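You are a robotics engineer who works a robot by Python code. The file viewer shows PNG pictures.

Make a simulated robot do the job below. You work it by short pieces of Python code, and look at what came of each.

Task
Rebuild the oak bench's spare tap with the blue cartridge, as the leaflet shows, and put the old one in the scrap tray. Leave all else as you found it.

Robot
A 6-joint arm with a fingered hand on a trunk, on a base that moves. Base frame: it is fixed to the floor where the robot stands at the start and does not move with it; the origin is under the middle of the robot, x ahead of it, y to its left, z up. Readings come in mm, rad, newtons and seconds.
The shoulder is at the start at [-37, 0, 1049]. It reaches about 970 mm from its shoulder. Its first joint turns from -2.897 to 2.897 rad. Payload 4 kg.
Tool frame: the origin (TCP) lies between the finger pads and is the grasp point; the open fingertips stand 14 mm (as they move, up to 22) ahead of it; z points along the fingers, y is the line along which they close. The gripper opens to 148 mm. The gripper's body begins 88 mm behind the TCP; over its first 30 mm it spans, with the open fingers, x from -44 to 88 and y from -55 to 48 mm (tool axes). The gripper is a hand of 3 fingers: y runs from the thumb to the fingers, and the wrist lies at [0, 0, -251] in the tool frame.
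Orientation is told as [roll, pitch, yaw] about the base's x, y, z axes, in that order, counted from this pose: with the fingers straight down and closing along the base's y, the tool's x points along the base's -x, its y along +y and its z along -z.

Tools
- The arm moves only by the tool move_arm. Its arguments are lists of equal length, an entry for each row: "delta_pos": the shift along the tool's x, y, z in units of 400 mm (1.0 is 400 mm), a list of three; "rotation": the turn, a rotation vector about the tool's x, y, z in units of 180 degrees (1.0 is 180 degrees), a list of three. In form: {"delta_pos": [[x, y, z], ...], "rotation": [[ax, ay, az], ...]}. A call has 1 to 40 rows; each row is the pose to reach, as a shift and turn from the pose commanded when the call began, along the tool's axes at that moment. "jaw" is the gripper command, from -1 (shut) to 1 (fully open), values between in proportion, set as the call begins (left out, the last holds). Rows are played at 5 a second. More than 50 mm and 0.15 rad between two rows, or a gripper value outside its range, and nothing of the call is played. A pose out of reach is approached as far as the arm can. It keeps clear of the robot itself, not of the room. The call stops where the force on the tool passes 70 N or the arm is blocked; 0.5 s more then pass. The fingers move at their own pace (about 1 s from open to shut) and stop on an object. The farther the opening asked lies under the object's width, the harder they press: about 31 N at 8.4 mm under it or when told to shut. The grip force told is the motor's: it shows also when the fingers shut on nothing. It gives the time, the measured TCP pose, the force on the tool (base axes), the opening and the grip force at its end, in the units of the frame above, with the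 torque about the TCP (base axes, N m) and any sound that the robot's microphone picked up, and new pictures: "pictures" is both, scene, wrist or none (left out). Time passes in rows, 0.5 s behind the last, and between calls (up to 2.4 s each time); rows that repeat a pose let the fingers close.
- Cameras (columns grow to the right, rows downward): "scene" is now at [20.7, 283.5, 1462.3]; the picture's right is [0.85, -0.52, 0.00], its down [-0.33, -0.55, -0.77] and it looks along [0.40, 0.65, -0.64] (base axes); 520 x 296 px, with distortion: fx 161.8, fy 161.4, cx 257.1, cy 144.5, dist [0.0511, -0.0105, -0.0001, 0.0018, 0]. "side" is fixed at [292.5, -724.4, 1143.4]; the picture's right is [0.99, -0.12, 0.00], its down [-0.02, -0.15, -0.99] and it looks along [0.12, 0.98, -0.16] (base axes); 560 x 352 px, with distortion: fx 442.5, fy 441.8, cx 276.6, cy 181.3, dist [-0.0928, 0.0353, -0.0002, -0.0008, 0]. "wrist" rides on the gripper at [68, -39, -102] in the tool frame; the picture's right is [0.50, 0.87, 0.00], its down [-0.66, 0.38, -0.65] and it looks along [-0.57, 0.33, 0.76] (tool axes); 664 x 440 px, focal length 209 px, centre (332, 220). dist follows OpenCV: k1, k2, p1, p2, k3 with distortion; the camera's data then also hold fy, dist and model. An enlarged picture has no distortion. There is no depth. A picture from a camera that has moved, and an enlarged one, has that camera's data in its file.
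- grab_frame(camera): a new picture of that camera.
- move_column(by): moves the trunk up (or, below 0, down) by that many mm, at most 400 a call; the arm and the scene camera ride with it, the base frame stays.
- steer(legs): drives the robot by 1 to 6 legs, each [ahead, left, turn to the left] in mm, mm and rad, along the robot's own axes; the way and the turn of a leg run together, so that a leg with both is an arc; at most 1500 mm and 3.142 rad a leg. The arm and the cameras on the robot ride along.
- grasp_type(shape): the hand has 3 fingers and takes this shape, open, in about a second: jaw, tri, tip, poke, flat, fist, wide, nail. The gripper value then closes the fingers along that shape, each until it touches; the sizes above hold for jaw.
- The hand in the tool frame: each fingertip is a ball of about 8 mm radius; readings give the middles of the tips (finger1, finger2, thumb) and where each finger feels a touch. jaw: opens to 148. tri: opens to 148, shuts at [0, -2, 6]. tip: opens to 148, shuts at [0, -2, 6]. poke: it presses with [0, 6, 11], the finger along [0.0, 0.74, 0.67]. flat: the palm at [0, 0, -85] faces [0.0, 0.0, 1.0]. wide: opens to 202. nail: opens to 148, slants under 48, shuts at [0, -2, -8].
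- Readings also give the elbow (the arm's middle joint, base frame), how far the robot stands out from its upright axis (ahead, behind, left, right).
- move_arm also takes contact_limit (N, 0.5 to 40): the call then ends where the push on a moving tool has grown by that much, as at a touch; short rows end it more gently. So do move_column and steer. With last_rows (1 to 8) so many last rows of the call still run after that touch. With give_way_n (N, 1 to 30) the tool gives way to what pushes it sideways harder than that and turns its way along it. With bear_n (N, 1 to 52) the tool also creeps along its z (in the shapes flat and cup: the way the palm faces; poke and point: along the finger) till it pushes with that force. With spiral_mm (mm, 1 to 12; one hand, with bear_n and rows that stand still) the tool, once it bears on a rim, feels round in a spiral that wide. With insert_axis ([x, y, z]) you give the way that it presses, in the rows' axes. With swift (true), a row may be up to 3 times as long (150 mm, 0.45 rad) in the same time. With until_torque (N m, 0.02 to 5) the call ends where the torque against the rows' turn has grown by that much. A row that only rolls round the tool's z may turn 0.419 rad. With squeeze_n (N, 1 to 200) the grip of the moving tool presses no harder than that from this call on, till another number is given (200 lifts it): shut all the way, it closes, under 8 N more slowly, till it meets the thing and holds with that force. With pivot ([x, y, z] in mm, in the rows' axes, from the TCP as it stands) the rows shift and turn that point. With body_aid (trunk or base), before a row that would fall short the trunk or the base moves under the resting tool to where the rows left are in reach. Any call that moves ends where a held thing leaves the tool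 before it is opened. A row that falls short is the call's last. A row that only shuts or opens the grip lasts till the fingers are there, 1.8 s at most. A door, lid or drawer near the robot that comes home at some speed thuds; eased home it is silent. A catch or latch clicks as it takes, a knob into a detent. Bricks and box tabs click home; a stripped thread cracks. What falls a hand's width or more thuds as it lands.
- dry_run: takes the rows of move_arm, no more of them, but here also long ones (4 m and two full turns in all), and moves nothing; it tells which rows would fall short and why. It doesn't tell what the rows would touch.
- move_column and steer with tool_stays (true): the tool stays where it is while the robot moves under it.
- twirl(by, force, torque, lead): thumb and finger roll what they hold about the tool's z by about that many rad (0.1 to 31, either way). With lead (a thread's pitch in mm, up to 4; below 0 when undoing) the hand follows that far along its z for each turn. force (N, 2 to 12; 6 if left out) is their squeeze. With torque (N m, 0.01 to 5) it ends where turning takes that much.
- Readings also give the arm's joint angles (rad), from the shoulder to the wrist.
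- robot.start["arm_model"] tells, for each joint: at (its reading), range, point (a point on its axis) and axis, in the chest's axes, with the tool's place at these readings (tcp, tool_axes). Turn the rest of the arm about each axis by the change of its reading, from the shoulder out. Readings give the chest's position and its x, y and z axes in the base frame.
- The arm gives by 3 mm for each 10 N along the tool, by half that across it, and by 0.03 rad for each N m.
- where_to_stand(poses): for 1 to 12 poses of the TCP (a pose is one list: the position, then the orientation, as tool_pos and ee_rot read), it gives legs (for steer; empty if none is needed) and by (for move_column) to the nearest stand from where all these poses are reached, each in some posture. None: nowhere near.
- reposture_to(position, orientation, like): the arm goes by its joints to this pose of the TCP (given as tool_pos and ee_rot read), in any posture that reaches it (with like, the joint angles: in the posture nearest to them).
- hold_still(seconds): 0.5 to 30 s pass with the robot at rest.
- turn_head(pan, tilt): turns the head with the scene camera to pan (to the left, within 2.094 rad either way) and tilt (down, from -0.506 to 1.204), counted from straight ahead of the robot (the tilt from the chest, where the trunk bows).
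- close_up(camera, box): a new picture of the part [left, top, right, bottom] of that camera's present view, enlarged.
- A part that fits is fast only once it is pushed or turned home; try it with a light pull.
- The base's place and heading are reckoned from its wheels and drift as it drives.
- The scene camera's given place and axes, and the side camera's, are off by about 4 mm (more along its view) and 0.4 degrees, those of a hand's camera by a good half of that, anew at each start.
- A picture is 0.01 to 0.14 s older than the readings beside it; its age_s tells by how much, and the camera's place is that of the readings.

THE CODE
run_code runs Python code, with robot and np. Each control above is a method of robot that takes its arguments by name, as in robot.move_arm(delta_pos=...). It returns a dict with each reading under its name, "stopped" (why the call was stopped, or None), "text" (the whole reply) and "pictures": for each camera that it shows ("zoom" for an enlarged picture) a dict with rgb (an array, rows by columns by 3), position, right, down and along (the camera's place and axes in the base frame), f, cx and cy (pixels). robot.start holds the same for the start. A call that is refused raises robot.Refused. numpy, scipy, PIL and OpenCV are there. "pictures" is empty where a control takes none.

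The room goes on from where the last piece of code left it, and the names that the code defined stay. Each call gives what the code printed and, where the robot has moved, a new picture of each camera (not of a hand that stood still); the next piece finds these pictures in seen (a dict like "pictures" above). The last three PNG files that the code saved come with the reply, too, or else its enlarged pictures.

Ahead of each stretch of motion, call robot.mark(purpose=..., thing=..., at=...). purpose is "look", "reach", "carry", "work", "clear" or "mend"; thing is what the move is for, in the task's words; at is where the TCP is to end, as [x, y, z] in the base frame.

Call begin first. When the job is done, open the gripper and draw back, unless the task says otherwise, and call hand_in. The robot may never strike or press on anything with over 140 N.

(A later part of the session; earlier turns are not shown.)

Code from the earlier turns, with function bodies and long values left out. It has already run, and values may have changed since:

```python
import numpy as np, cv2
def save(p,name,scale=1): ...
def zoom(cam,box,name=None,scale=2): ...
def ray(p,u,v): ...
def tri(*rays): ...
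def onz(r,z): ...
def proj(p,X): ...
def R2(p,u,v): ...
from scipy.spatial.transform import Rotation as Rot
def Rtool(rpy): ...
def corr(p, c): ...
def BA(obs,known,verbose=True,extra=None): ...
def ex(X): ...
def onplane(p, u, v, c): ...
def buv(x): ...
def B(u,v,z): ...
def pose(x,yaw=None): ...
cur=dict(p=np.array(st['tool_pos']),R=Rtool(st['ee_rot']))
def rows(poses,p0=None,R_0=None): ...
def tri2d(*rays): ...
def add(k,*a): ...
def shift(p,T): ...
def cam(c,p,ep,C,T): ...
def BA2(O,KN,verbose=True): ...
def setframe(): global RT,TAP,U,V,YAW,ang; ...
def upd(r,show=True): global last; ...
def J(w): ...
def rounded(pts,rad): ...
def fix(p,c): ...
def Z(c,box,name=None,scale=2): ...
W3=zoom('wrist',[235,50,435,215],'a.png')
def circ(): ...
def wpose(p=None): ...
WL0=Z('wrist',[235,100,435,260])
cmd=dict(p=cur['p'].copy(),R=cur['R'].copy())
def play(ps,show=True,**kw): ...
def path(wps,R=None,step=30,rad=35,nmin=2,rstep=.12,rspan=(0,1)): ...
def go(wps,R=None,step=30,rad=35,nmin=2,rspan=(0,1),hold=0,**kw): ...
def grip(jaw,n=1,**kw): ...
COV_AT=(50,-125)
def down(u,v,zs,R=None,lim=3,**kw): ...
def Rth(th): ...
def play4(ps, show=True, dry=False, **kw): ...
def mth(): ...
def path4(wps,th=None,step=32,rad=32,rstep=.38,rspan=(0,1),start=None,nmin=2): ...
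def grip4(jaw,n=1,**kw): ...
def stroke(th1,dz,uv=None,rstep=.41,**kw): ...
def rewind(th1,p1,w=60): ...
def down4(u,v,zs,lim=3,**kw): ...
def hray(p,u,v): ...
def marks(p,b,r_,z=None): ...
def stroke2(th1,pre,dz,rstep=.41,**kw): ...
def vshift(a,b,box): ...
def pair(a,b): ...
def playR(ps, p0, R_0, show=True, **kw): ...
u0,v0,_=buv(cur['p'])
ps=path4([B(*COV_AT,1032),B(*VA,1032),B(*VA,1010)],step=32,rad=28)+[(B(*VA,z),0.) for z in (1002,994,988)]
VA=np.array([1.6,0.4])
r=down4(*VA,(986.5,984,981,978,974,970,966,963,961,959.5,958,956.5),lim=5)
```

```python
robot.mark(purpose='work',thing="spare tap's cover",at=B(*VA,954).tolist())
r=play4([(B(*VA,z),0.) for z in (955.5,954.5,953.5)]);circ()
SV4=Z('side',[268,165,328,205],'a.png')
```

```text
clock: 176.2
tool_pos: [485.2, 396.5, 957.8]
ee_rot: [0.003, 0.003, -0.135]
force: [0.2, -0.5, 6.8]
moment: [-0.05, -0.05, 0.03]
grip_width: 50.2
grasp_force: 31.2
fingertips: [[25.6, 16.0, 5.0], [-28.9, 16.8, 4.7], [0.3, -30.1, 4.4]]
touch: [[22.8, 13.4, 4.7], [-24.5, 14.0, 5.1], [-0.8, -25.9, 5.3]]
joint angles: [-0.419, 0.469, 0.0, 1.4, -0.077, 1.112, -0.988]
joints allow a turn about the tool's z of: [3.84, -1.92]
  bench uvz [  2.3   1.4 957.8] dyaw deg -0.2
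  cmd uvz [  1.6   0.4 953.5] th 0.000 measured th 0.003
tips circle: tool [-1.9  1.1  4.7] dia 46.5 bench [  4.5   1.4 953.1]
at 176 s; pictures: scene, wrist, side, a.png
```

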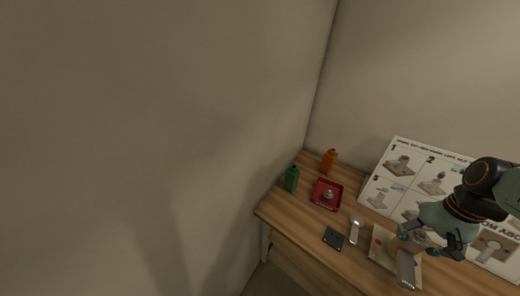

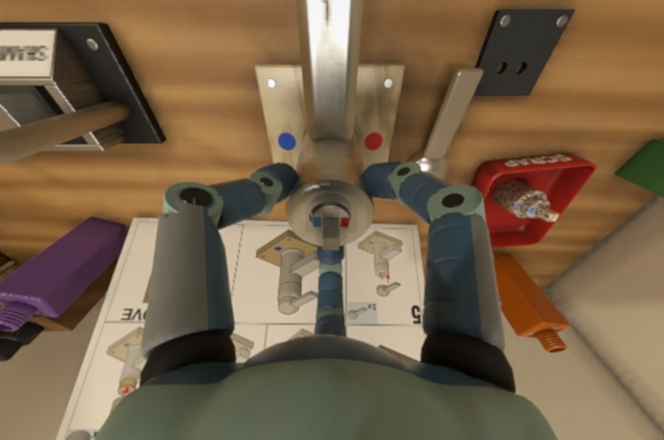

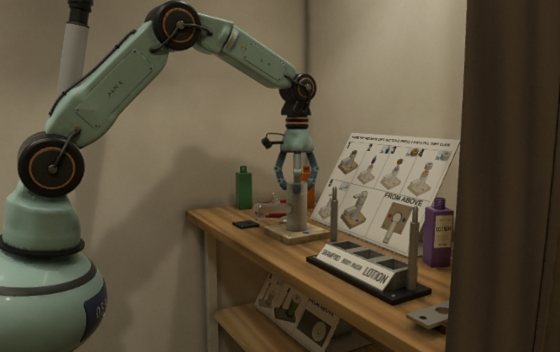

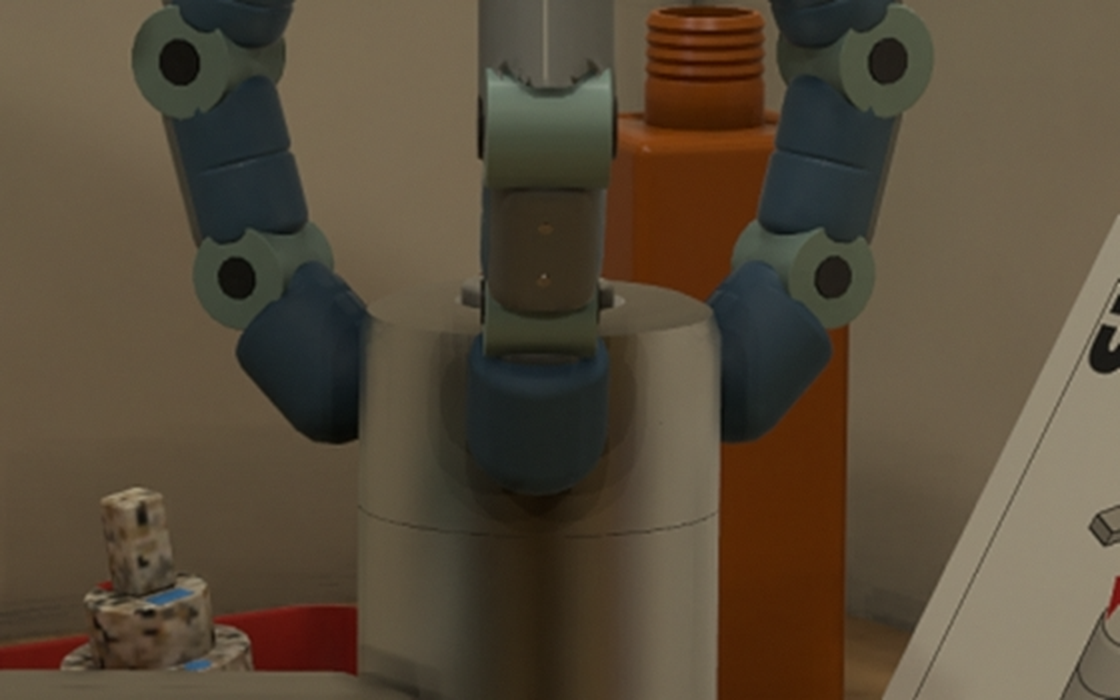

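```python
r=play4([(B(*VA,z),0.) for z in (955.5,957,958)]);circ()
SV5=Z('side',[268,165,328,205],'a.png')
```

```text
clock: 177.1
tool_pos: [485.3, 396.5, 958.3]
ee_rot: [0.001, 0.005, -0.135]
force: [0.8, 0.6, -1.3]
moment: [0.03, -0.09, 0.03]
grip_width: 50.2
grasp_force: 30.7
fingertips: [[25.6, 16.0, 5.0], [-28.9, 16.8, 4.7], [0.4, -30.9, 6.0]]
touch: [[21.6, 14.2, 4.8], [-25.0, 14.0, 4.2], [0.4, -26.8, 4.9]]
joint angles: [-0.419, 0.468, 0.0, 1.398, -0.077, 1.117, -0.988]
joints allow a turn about the tool's z of: [3.84, -1.92]
  bench uvz [  2.4   1.3 958.3] dyaw deg -0.2
  cmd uvz [  1.6   0.4 958. ] th 0.000 measured th 0.003
tips circle: tool [-1.9  0.5  5.2] dia 47.1 bench [  4.3   0.9 953.1]
at 177 s; pictures: scene, wrist, side, a.png
```

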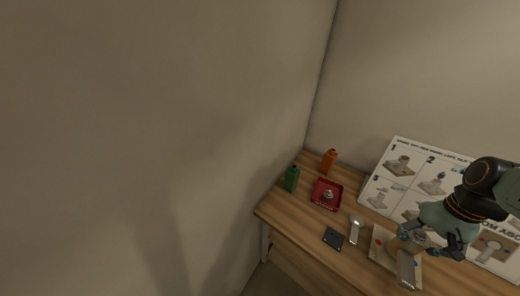

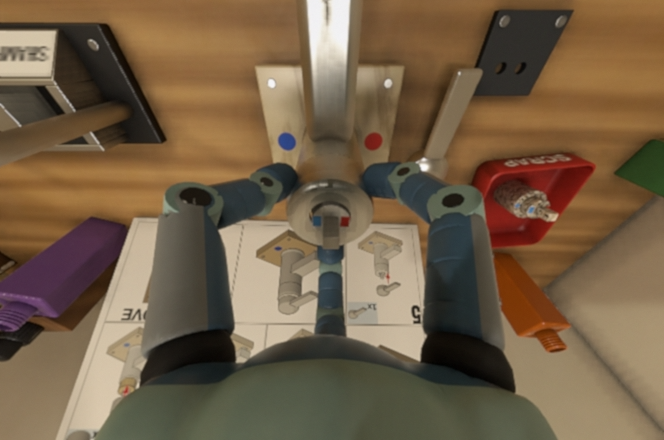

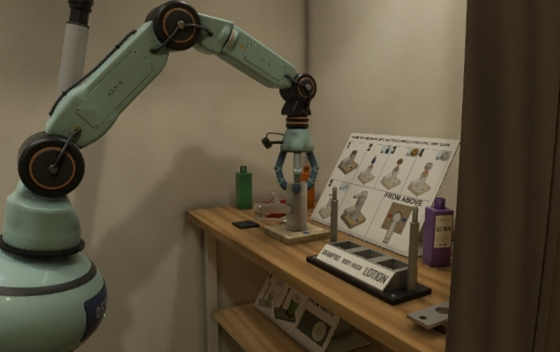

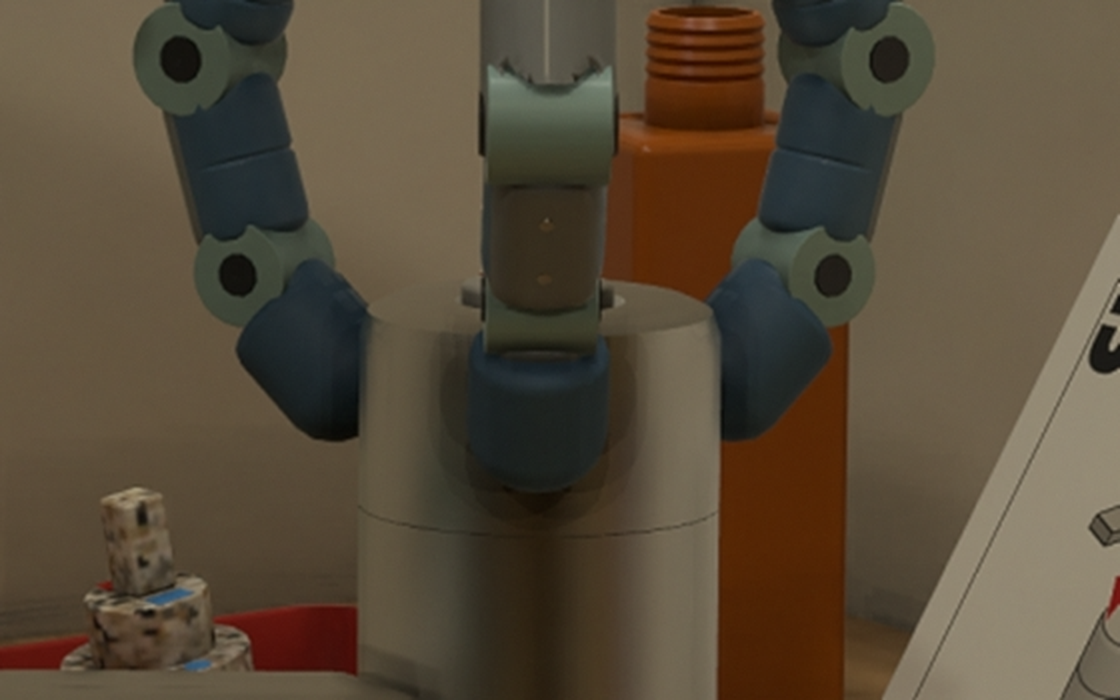

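```python
r=play4([(B(*VA,z),0.) for z in (958.8,959.2)])
SV6=Z('side',[268,165,328,205],'a.png')
WLe=Z('scene',[335,200,385,250],'b.png')
```

```text
clock: 177.6
tool_pos: [486.0, 395.6, 957.1]
ee_rot: [0.002, 0.008, -0.137]
force: [0.0, 0.4, -3.8]
moment: [0.02, -0.06, 0.02]
grip_width: 50.2
grasp_force: 31.1
fingertips: [[26.0, 15.3, 4.5], [-28.9, 16.8, 4.7], [0.4, -30.9, 6.0]]
touch: [[21.5, 13.6, 4.9], [-24.7, 14.0, 6.0], [0.1, -26.3, 5.6]]
joint angles: [-0.419, 0.468, 0.0, 1.396, -0.077, 1.119, -0.988]
joints allow a turn about the tool's z of: [3.84, -1.92]
  bench uvz [  2.7   0.2 957.1] dyaw deg -0.3
  cmd uvz [  1.6   0.4 959.2] th 0.000 measured th 0.005
at 178 s; pictures: scene, wrist, side, a.png, b.png
```

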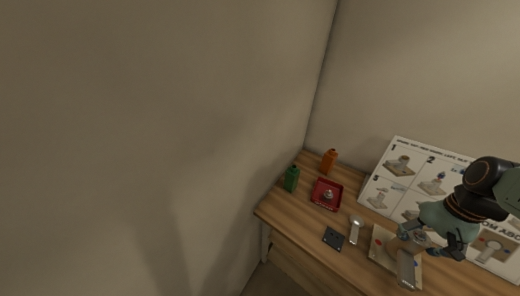

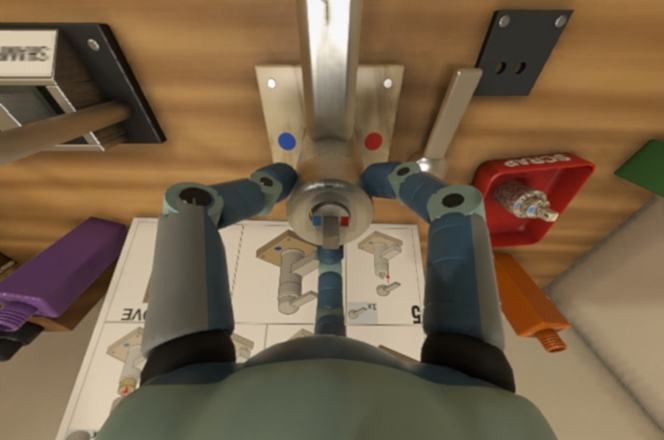

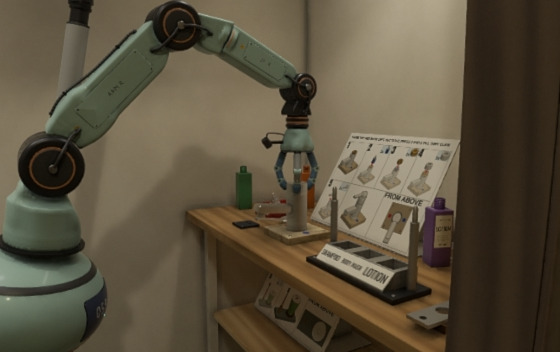

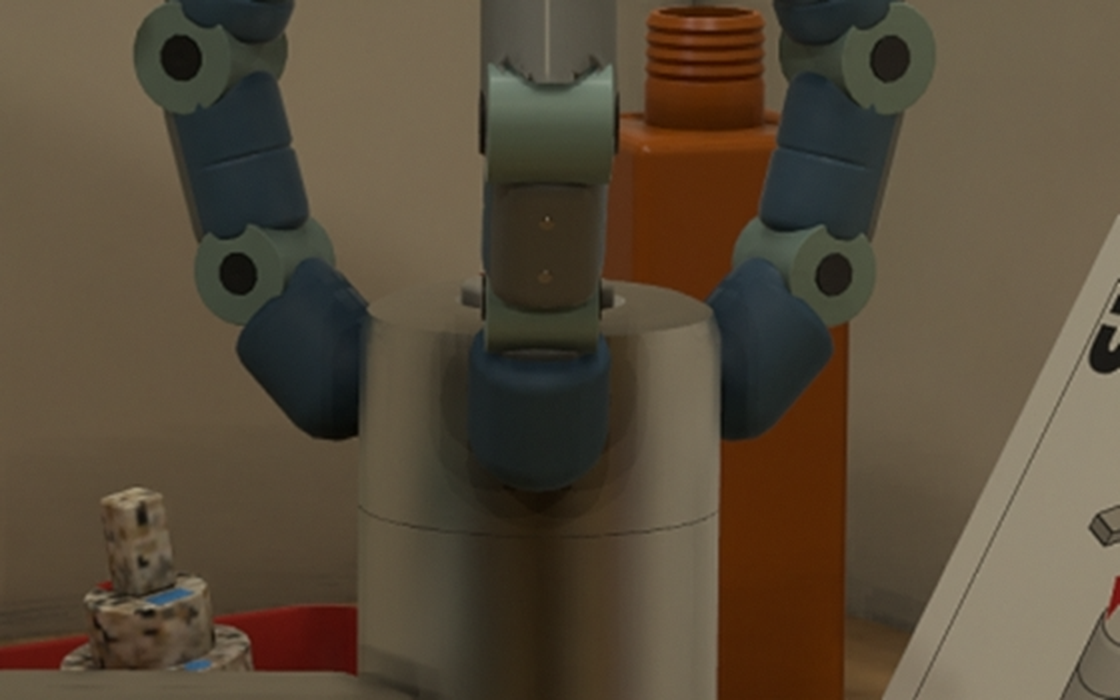

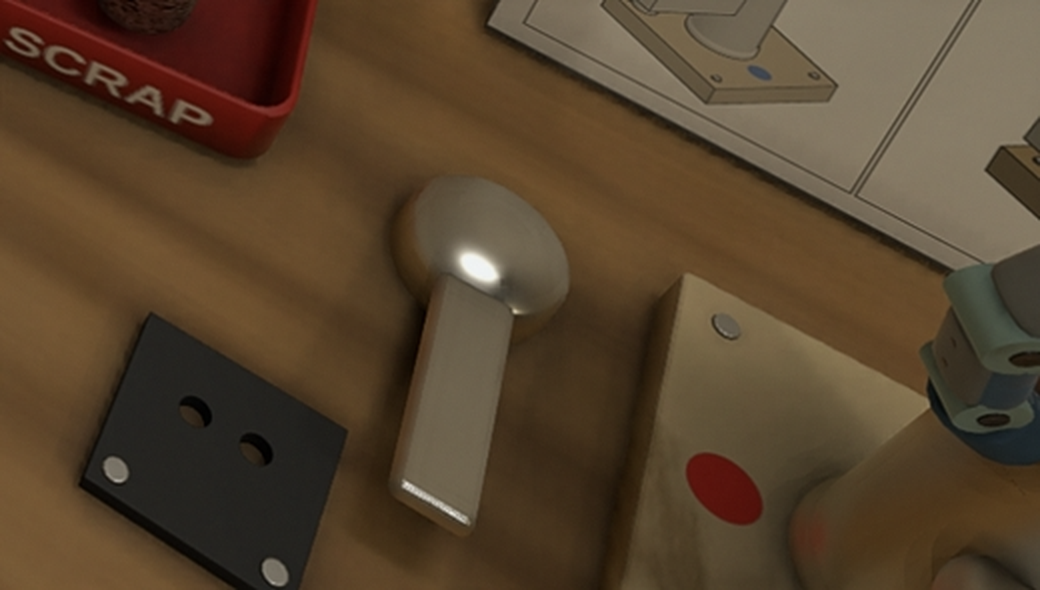

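```python
robot.mark(purpose='clear',thing="spare tap's cover",at=B(*VA,959).tolist())
r=play4([(B(*VA,958.6),0.)],jaw=J(68),show=False)
LA=np.array([39.3,116.6])
robot.mark(purpose='reach',thing="spare tap's lever",at=B(*LA,835).tolist())
ps=path4([B(*VA,1013),B(*LA,1013),B(*LA,842)],step=34)
r=play4(ps,jaw=J(64))
WLf=Z('wrist',[235,0,435,260],'a.png');S7=Z('side',[268,165,328,205],'b.png');C15=Z('scene',[390,215,440,260],'c.png')
```

```text
clock: 182.1
tool_pos: [475.6, 517.3, 841.8]
ee_rot: [0.002, 0.008, -0.137]
force: [0.5, -0.1, 0.0]
moment: [-0.01, 0.0, -0.02]
grip_width: 64.1
grasp_force: 0.0
fingertips: [[34.4, 20.1, 5.0], [-34.7, 20.0, 6.2], [0.1, -40.3, 6.2]]
joint angles: [-0.595, 0.754, 0.0, 1.248, -0.112, 0.998, -0.785]
joints allow a turn about the tool's z of: [3.665, -2.094]
  bench uvz [ 39.5 116.7 841.8] dyaw deg -0.3
  cmd uvz [ 39.3 116.6 842. ] th 0.000 measured th 0.005
at 182 s; pictures: scene, wrist, side, a.png, b.png, c.png
```

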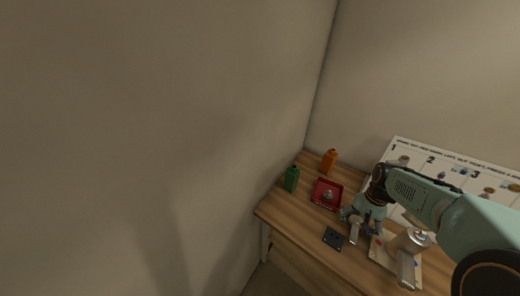

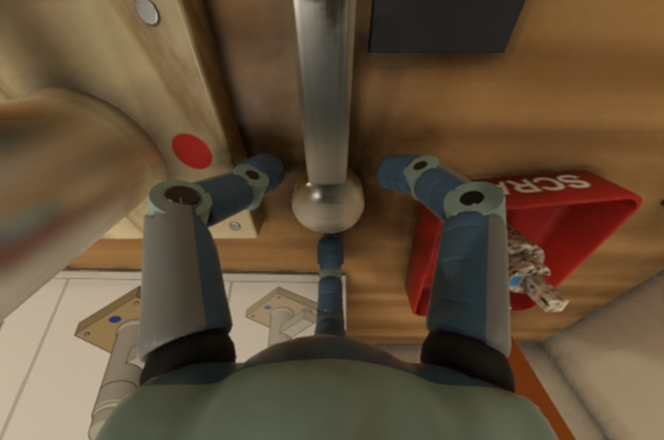

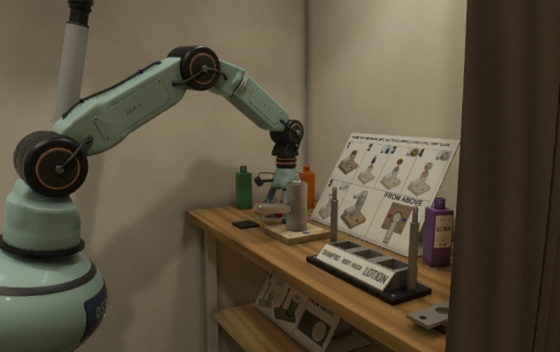

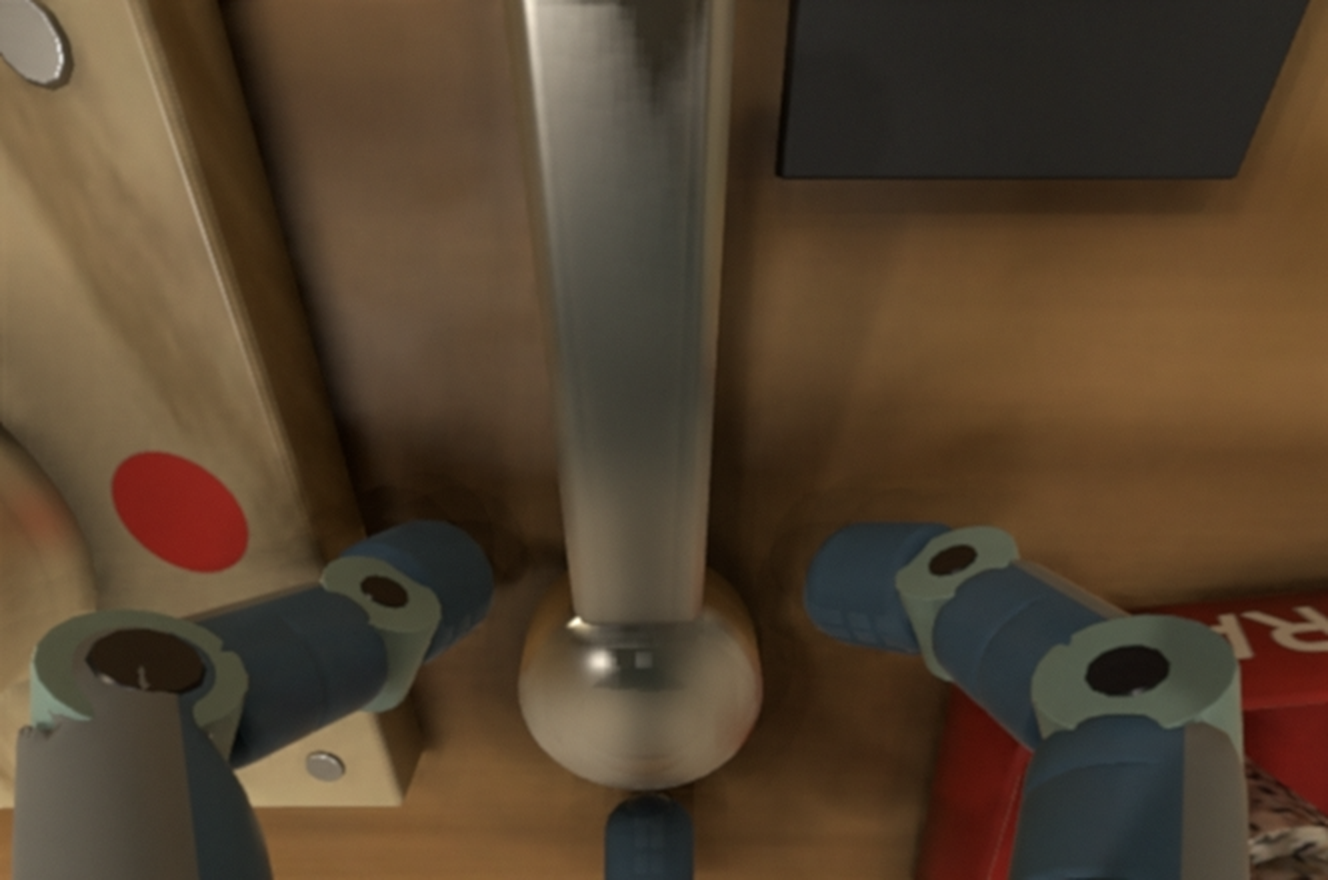

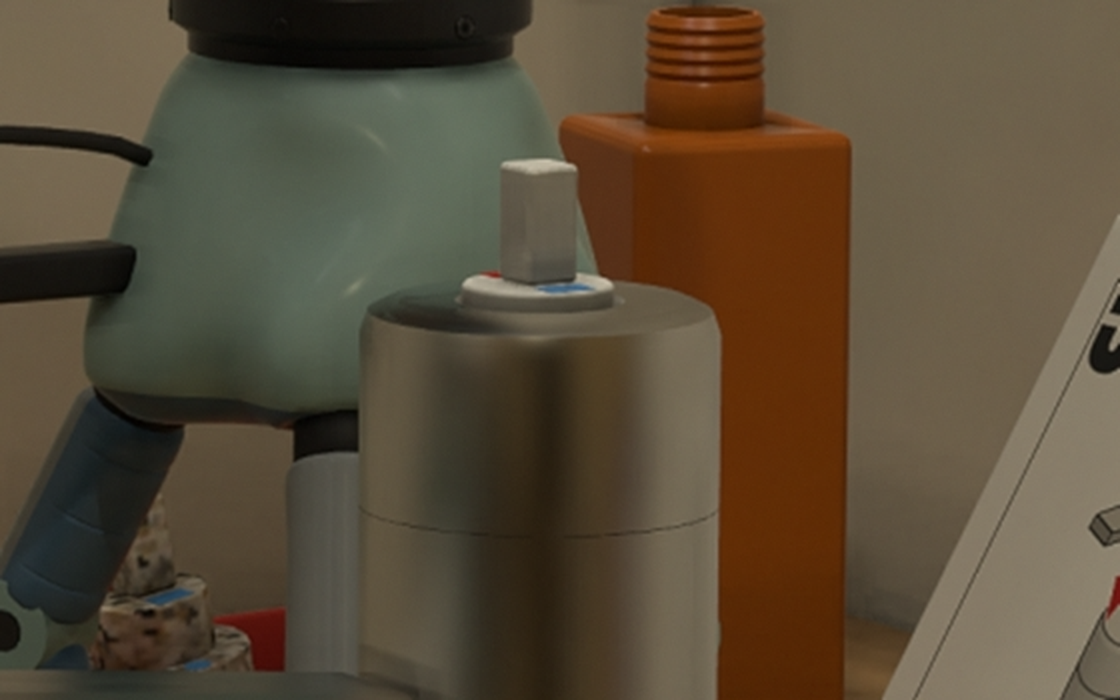

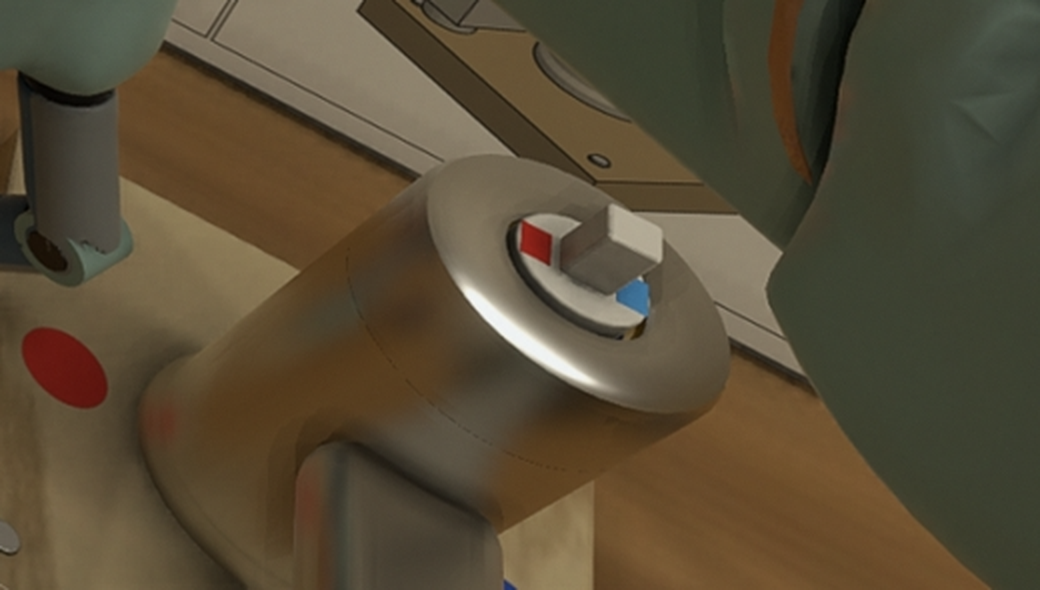

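```python
LA=np.array([39.3,116.0])
r=play4([(B(*LA,838),0.),(B(*LA,835.2),0.)],jaw=J(58),show=False);print(r['force'],buv(cur['p']))
r=grip4(-1);circ()
WLg=Z('wrist',[235,0,435,260],'a.png')
robot.mark(purpose='carry',thing="spare tap's lever",at=B(3,0.5,984).tolist())
r=play4([(B(*LA,z),0.) for z in (838,843,850)]);circ()
WLh=Z('wrist',[235,0,435,260],'b.png');C16=Z('scene',[335,195,385,250],'c.png')
```

```text
[-1.2, 0.3, 0.0] [ 38.1 115.8 836.5]
clock: 183.8
tool_pos: [474.6, 515.9, 836.3]
ee_rot: [0.002, 0.008, -0.137]
force: [-0.9, -0.7, 0.1]
mean force: [0.05, -0.2, 0.23]
moment: [-0.02, -0.03, 0.01]
grip_width: 41.7
grasp_force: 31.1
fingertips: [[24.3, 13.6, 4.4], [-25.1, 15.3, 6.2], [0.8, -26.8, 5.6]]
touch: [[20.2, 11.8, 5.2], [-20.2, 12.8, 5.7], [0.0, -22.9, 5.1]]
joint angles: [-0.593, 0.763, 0.0, 1.25, -0.113, 0.988, -0.787]
joints allow a turn about the tool's z of: [3.665, -2.094]
  bench uvz [ 38.1 115.8 836.3] dyaw deg -0.3
  cmd uvz [ 39.3 116.  835.2] th 0.000 measured th 0.005
tips circle: tool [-0.9  1.2  5.4] dia 40.1 bench [ 39.4 116.4 830.9]
clock: 184.8
tool_pos: [475.8, 517.1, 851.7]
ee_rot: [0.002, 0.008, -0.137]
force: [-0.5, 1.2, -0.4]
moment: [0.03, -0.03, 0.01]
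grip_width: 42.4
grasp_force: 31.1
fingertips: [[24.3, 13.6, 4.4], [-23.2, 15.1, 5.1], [0.8, -26.3, 5.0]]
touch: [[20.5, 11.7, 5.2], [-20.2, 13.5, 5.2], [0.6, -21.9, 6.0]]
joint angles: [-0.595, 0.742, 0.0, 1.244, -0.112, 1.014, -0.787]
joints allow a turn about the tool's z of: [3.665, -2.094]
  bench uvz [ 39.6 116.4 851.7] dyaw deg -0.3
  cmd uvz [ 39.3 116.  850. ] th 0.000 measured th 0.005
tips circle: tool [0.1 1.  4.8] dia 38.5 bench [ 40.  117.4 846.9]
at 185 s; pictures: scene, wrist, side, a.png, b.png, c.png
```

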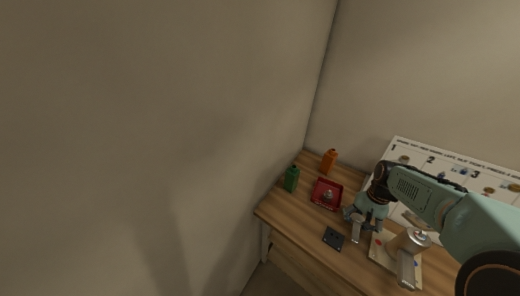

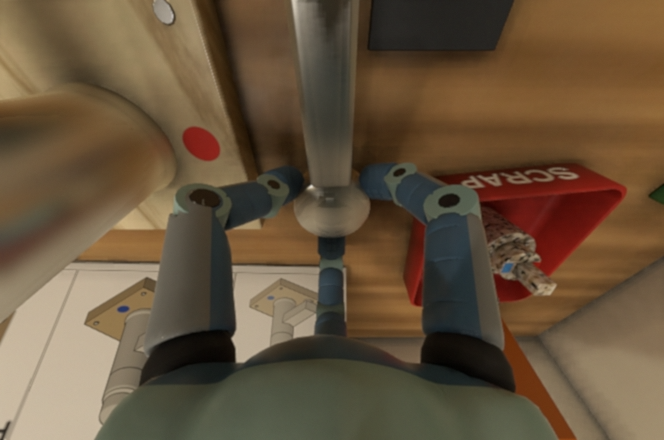

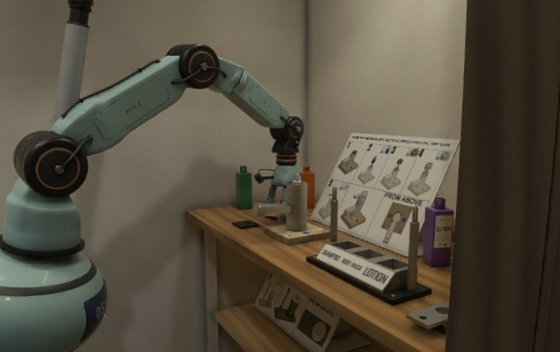

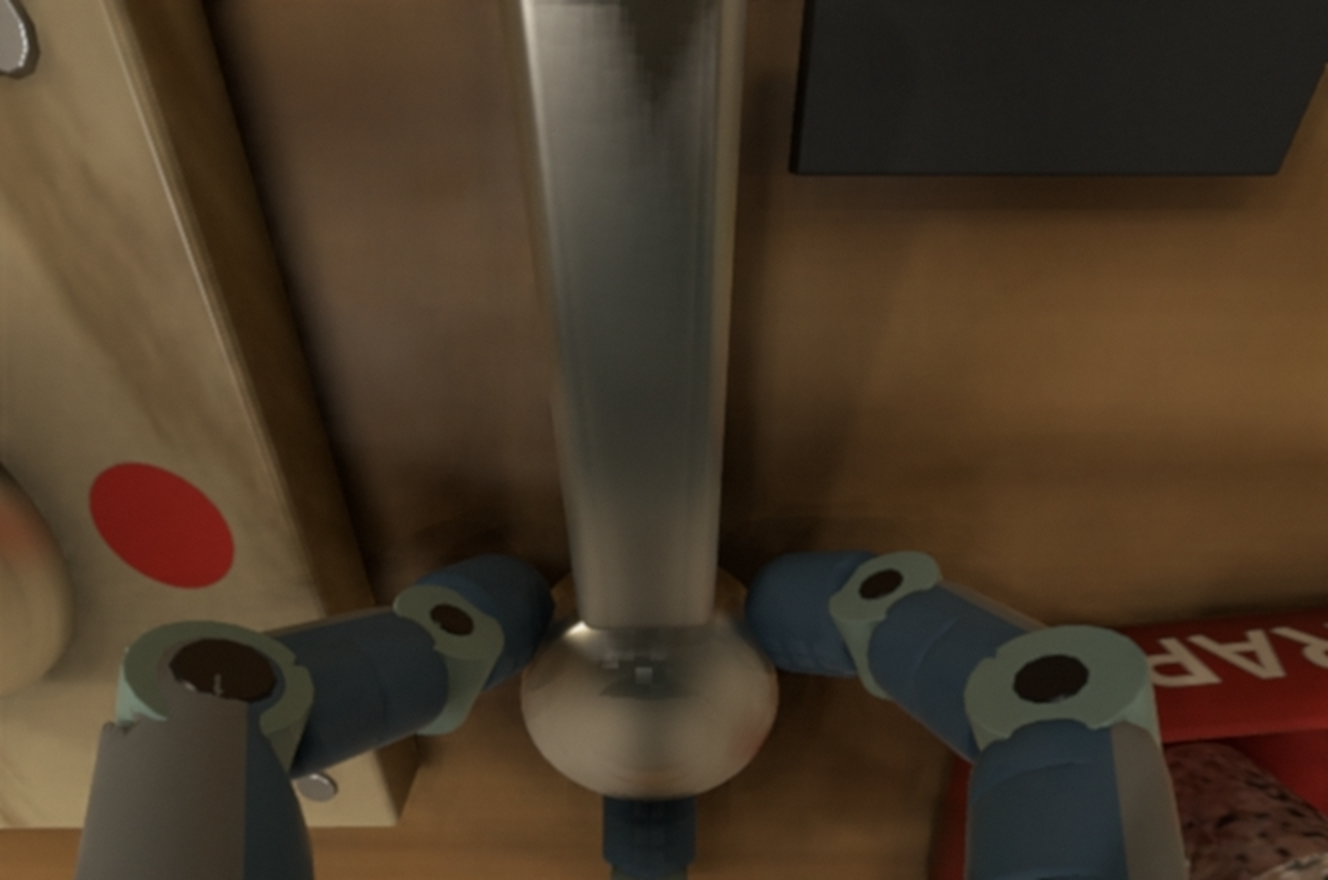

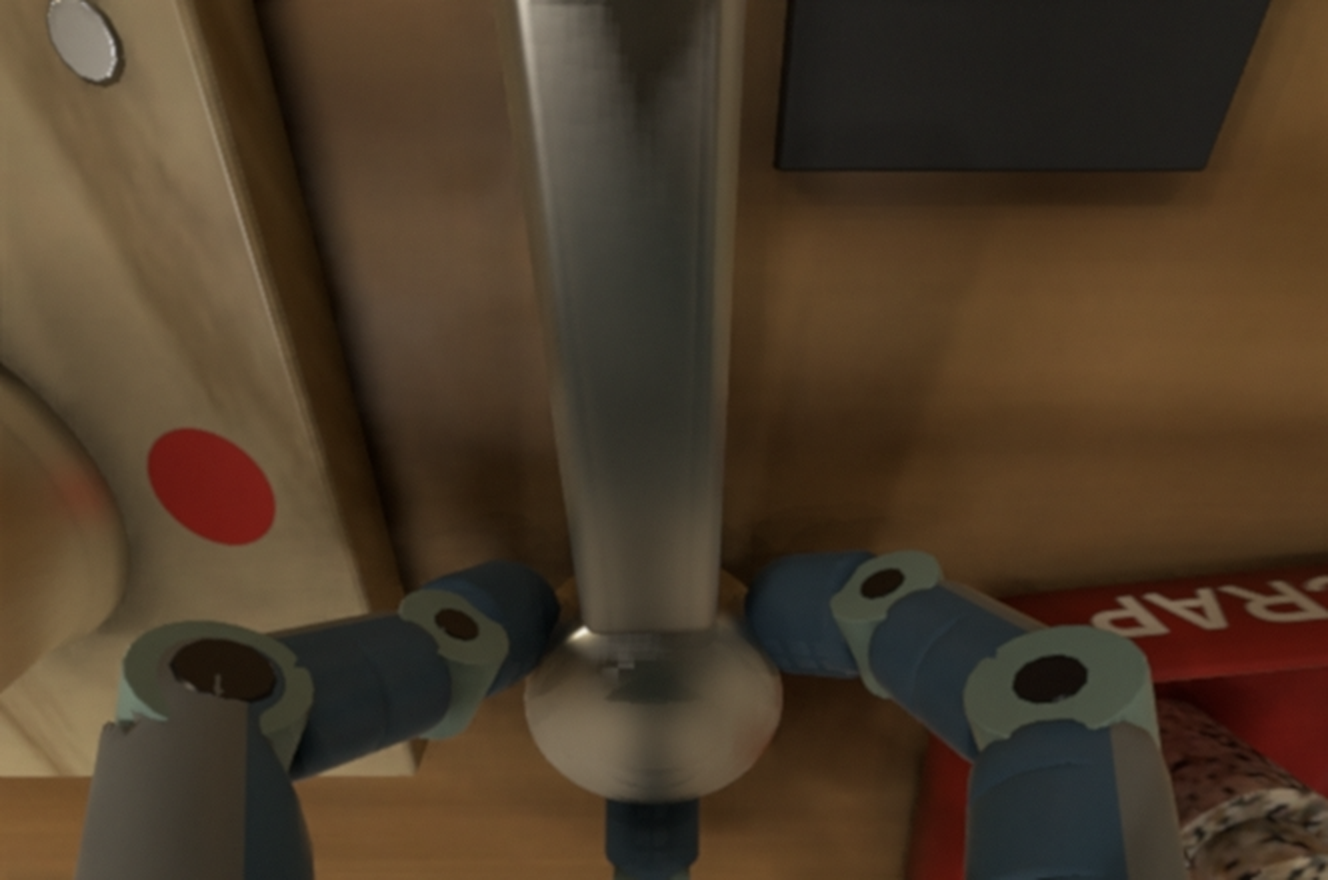

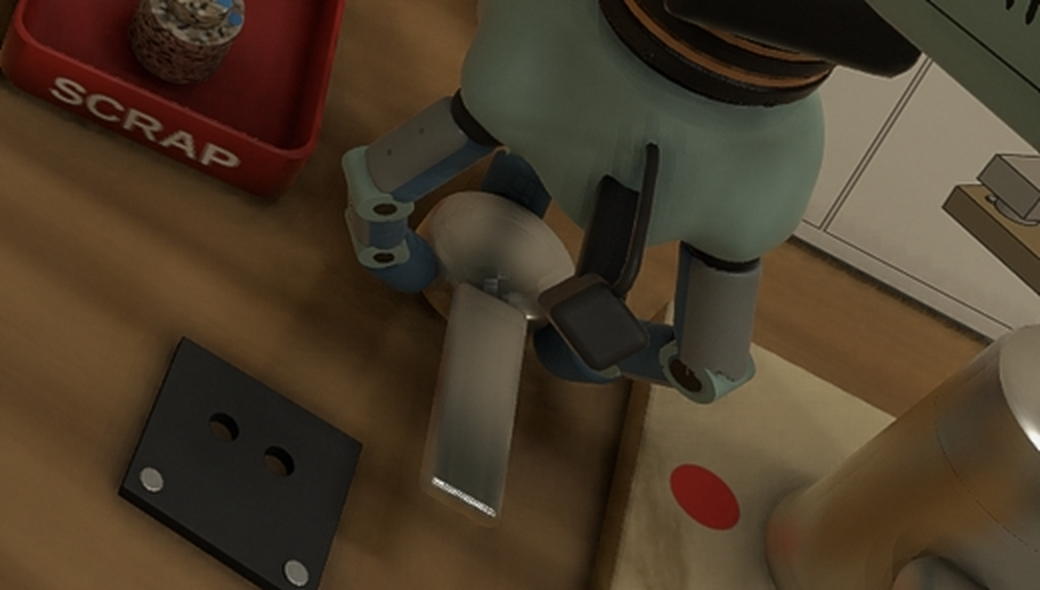

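```python
a=onz(hray(WLh,624.5,2),14.5);b=onz(hray(WLh,648,628),6.5);hc=onz(hray(WLh,654,700),2.0)
print(a,b,hc);angL=np.degrees(np.arctan2(-(a-b)[1],-(a-b)[0]));print('arm angle ccw',angL)
a0=onz(hray(W3,(556+793)/2,2),998-1024.5);b0=onz(hray(W3,(582+745)/2,585),989.5-1024.5);print('check first',np.degrees(np.arctan2(-(a0-b0)[1],-(a0-b0)[0])))
TH=float(np.radians(angL-0.3))-0.004
LT=np.array([2.9,-0.1])
ps=path4([B(*LA,1020),B(*LT,1020),B(*LT,1006)],th=TH,step=30,rad=28)
for p,t in ps: print(buv(p),round(t,3))
```

```text
[-88.6  -1.8  14.5] [-20.5  -0.    6.5] [-2.9  0.9  2. ]
arm angle ccw 1.502794750568336
check first -0.22718437902526284
[ 39.3 116.  861.8] 0.001
[ 39.3 116.  878.7] 0.002
[ 39.3 116.  899.9] 0.003
[ 39.3 116.  924.4] 0.004
[ 39.3 116.  951.3] 0.006
[ 39.3 116.  979.6] 0.008
[  38.3  112.9 1007.9] 0.009
[  31.2   90.1 1020. ] 0.011
[  23.1   64.4 1020. ] 0.013
[  15.8   41.  1020. ] 0.014
[   9.5   20.8 1019.8] 0.015
[   4.6    5.3 1015.7] 0.016
[   2.9   -0.1 1006. ] 0.017
at 185 s; pictures: none, as the robot has not moved
```

```python
r=play4(ps);circ()
SL3=Z('side',[258,160,318,200],'a.png');WL3=Z('wrist',[235,0,435,260],'b.png');C17=Z('scene',[385,210,460,285],'c.png')
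```

```text
clock: 187.9
tool_pos: [486.6, 395.4, 1007.0]
ee_rot: [-0.002, 0.006, -0.153]
force: [0.3, -0.3, -1.4]
moment: [0.0, 0.03, 0.01]
grip_width: 42.4
grasp_force: 30.6
fingertips: [[24.3, 13.6, 4.4], [-24.0, 15.4, 5.1], [0.8, -26.3, 5.0]]
touch: [[20.3, 13.1, 5.3], [-19.4, 13.7, 5.4], [0.4, -22.0, 4.8]]
joint angles: [-0.426, 0.431, 0.0, 1.312, -0.075, 1.241, -0.972]
joints allow a turn about the tool's z of: [3.84, -1.92]
  bench uvz [   3.2   -0.2 1007. ] dyaw deg -1.2
  cmd uvz [   2.9   -0.1 1006. ] th 0.017 measured th 0.021
tips circle: tool [-0.3  1.2  4.8] dia 39.1 bench [   4.1    0.7 1002.2]
at 188 s; pictures: scene, wrist, side, a.png, b.png, c.png
```

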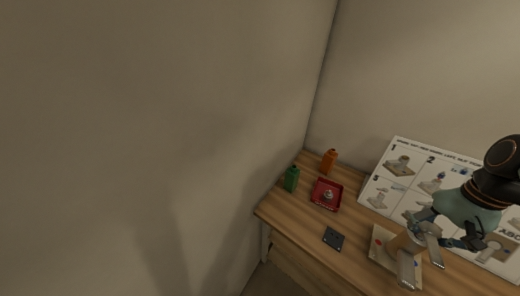

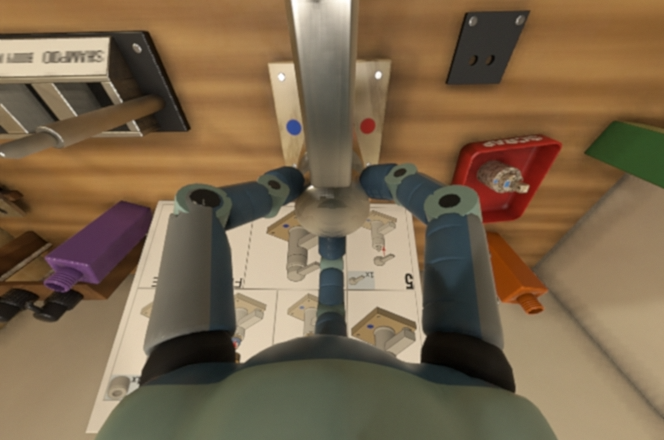

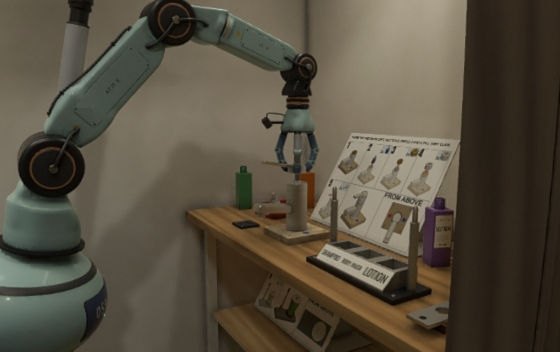

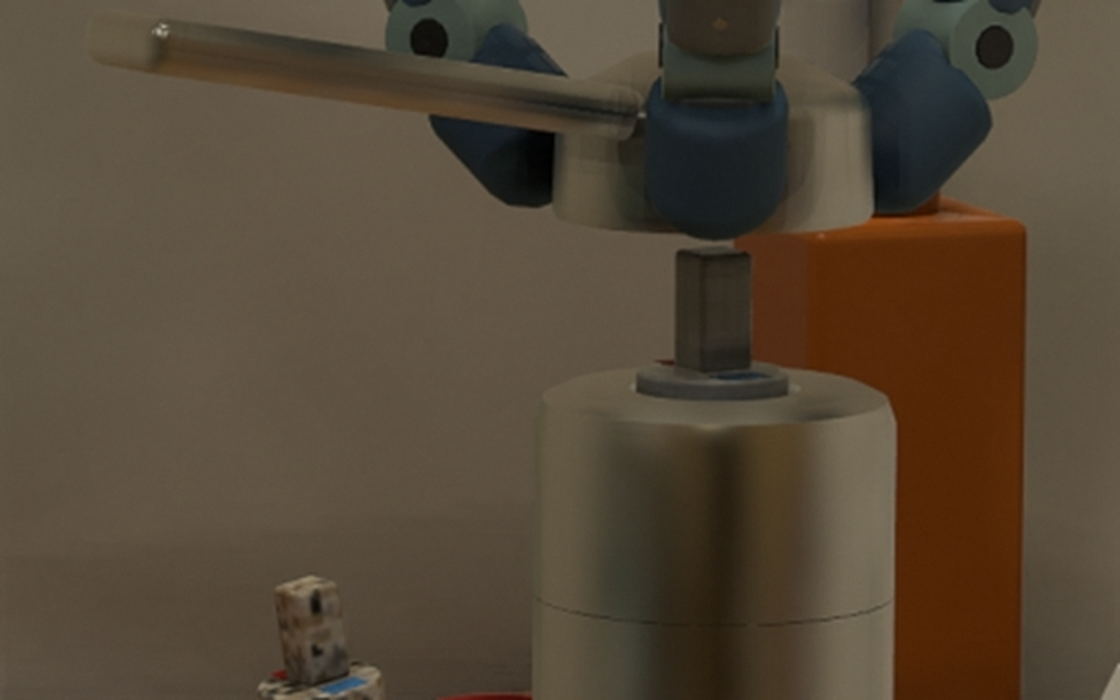

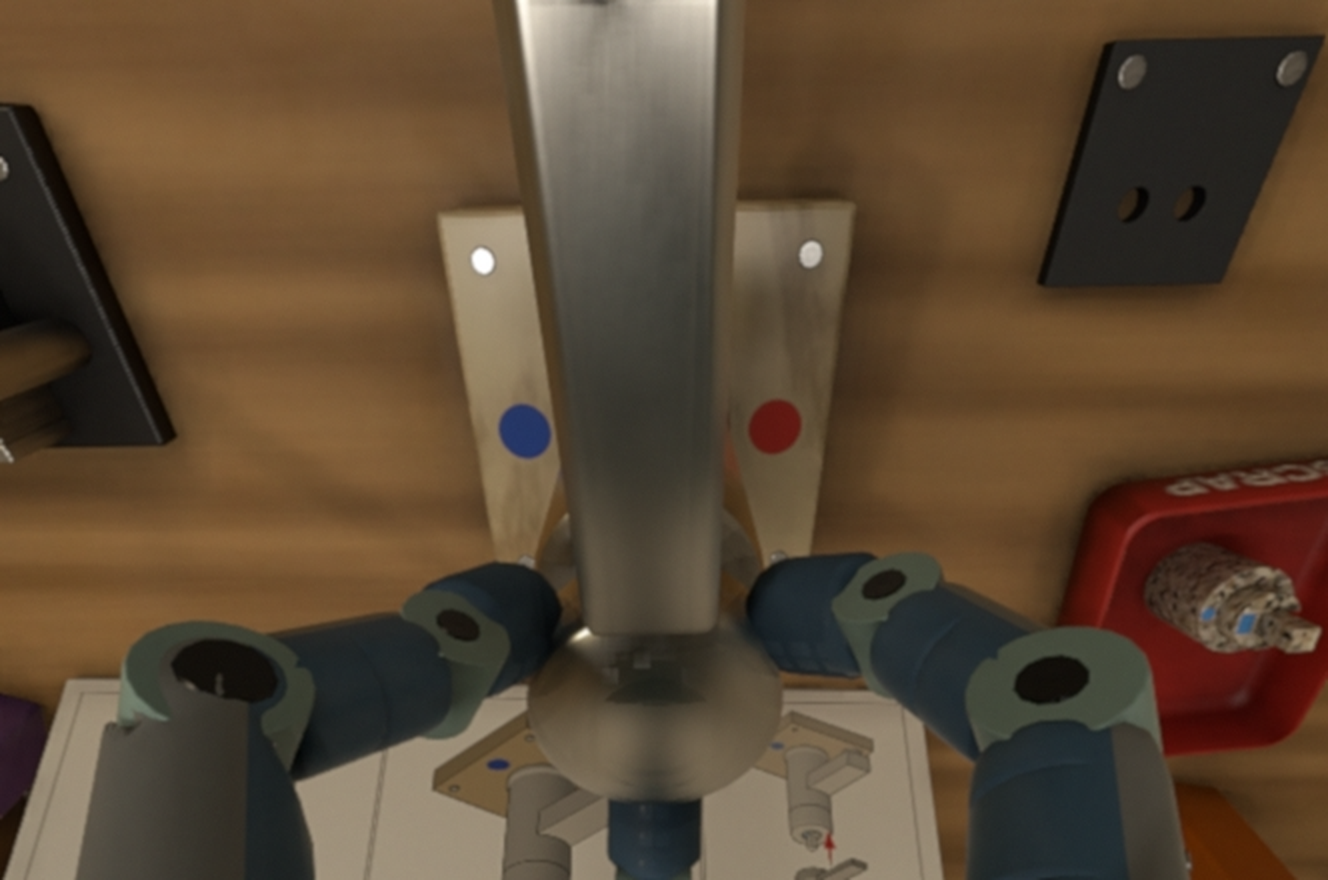

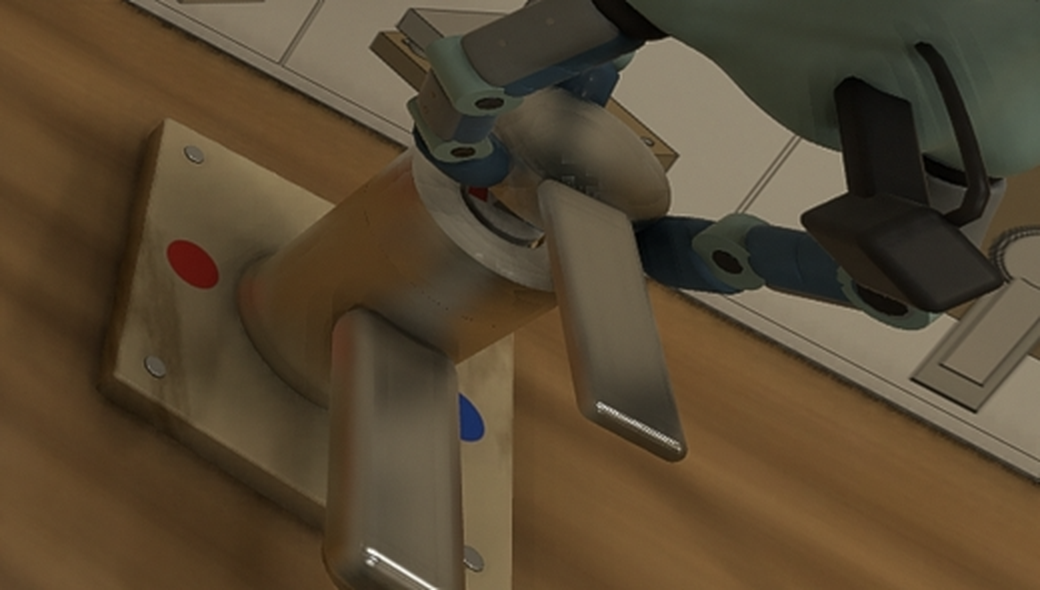

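```python
print('hub',onz(hray(WL3,655,704),2.0),'cover',onz(hray(WL3,647.5,568),-43))
d1,d2=onz(hray(WL3,524.5,431),841.5-1005.5),onz(hray(WL3,775,426),841.5-1005.5);print('dots',(d1+d2)/2,np.degrees(np.arctan2(-(d2-d1)[0],(d2-d1)[1])))
a=onz(hray(WL3,(493+745)/2,2),14.5);b=onz(hray(WL3,(580+718)/2,630),6.5);print(a,b,np.degrees(np.arctan2(-(a-b)[1],-(a-b)[0])))
# reference: hub on the stem at the first grip
print('first grip: hub',onz(hray(WL0,*np.array([664,440])),0))
save(WL0,'a.png',2)
lt=tri(R2(SL3,161,31),R2(C17,680,451));print('lever tip R',buv(lt[0]),lt[1])
lt=tri(R2(SL3,638,92),R2(C17,632,220));print('lever root R',buv(lt[0]),lt[1])
print('stem',buv(tri(R2(S7,539,165),R2(C15,636,233))[0]))
```

```text
hub [-2.   1.1  2. ] cover [ -6.2  -0.6 -43. ]
dots [  -0.3   -1.  -164. ] 1.275400819935728
[-88.6  -2.3  14.5] [-20.2   0.1   6.5] 2.0300605374402285
first grip: hub [-20.2   2.6   0. ]
lever tip R [ -97.7  -10.  1024.4] [0.49495660887597337, 0.49495660887595694]
lever root R [ -19.4   -9.9 1011.6] [0.1373767103813861, 0.13737671038146915]
stem [  0.    0.2 985.7]
at 188 s; pictures: a.png
```

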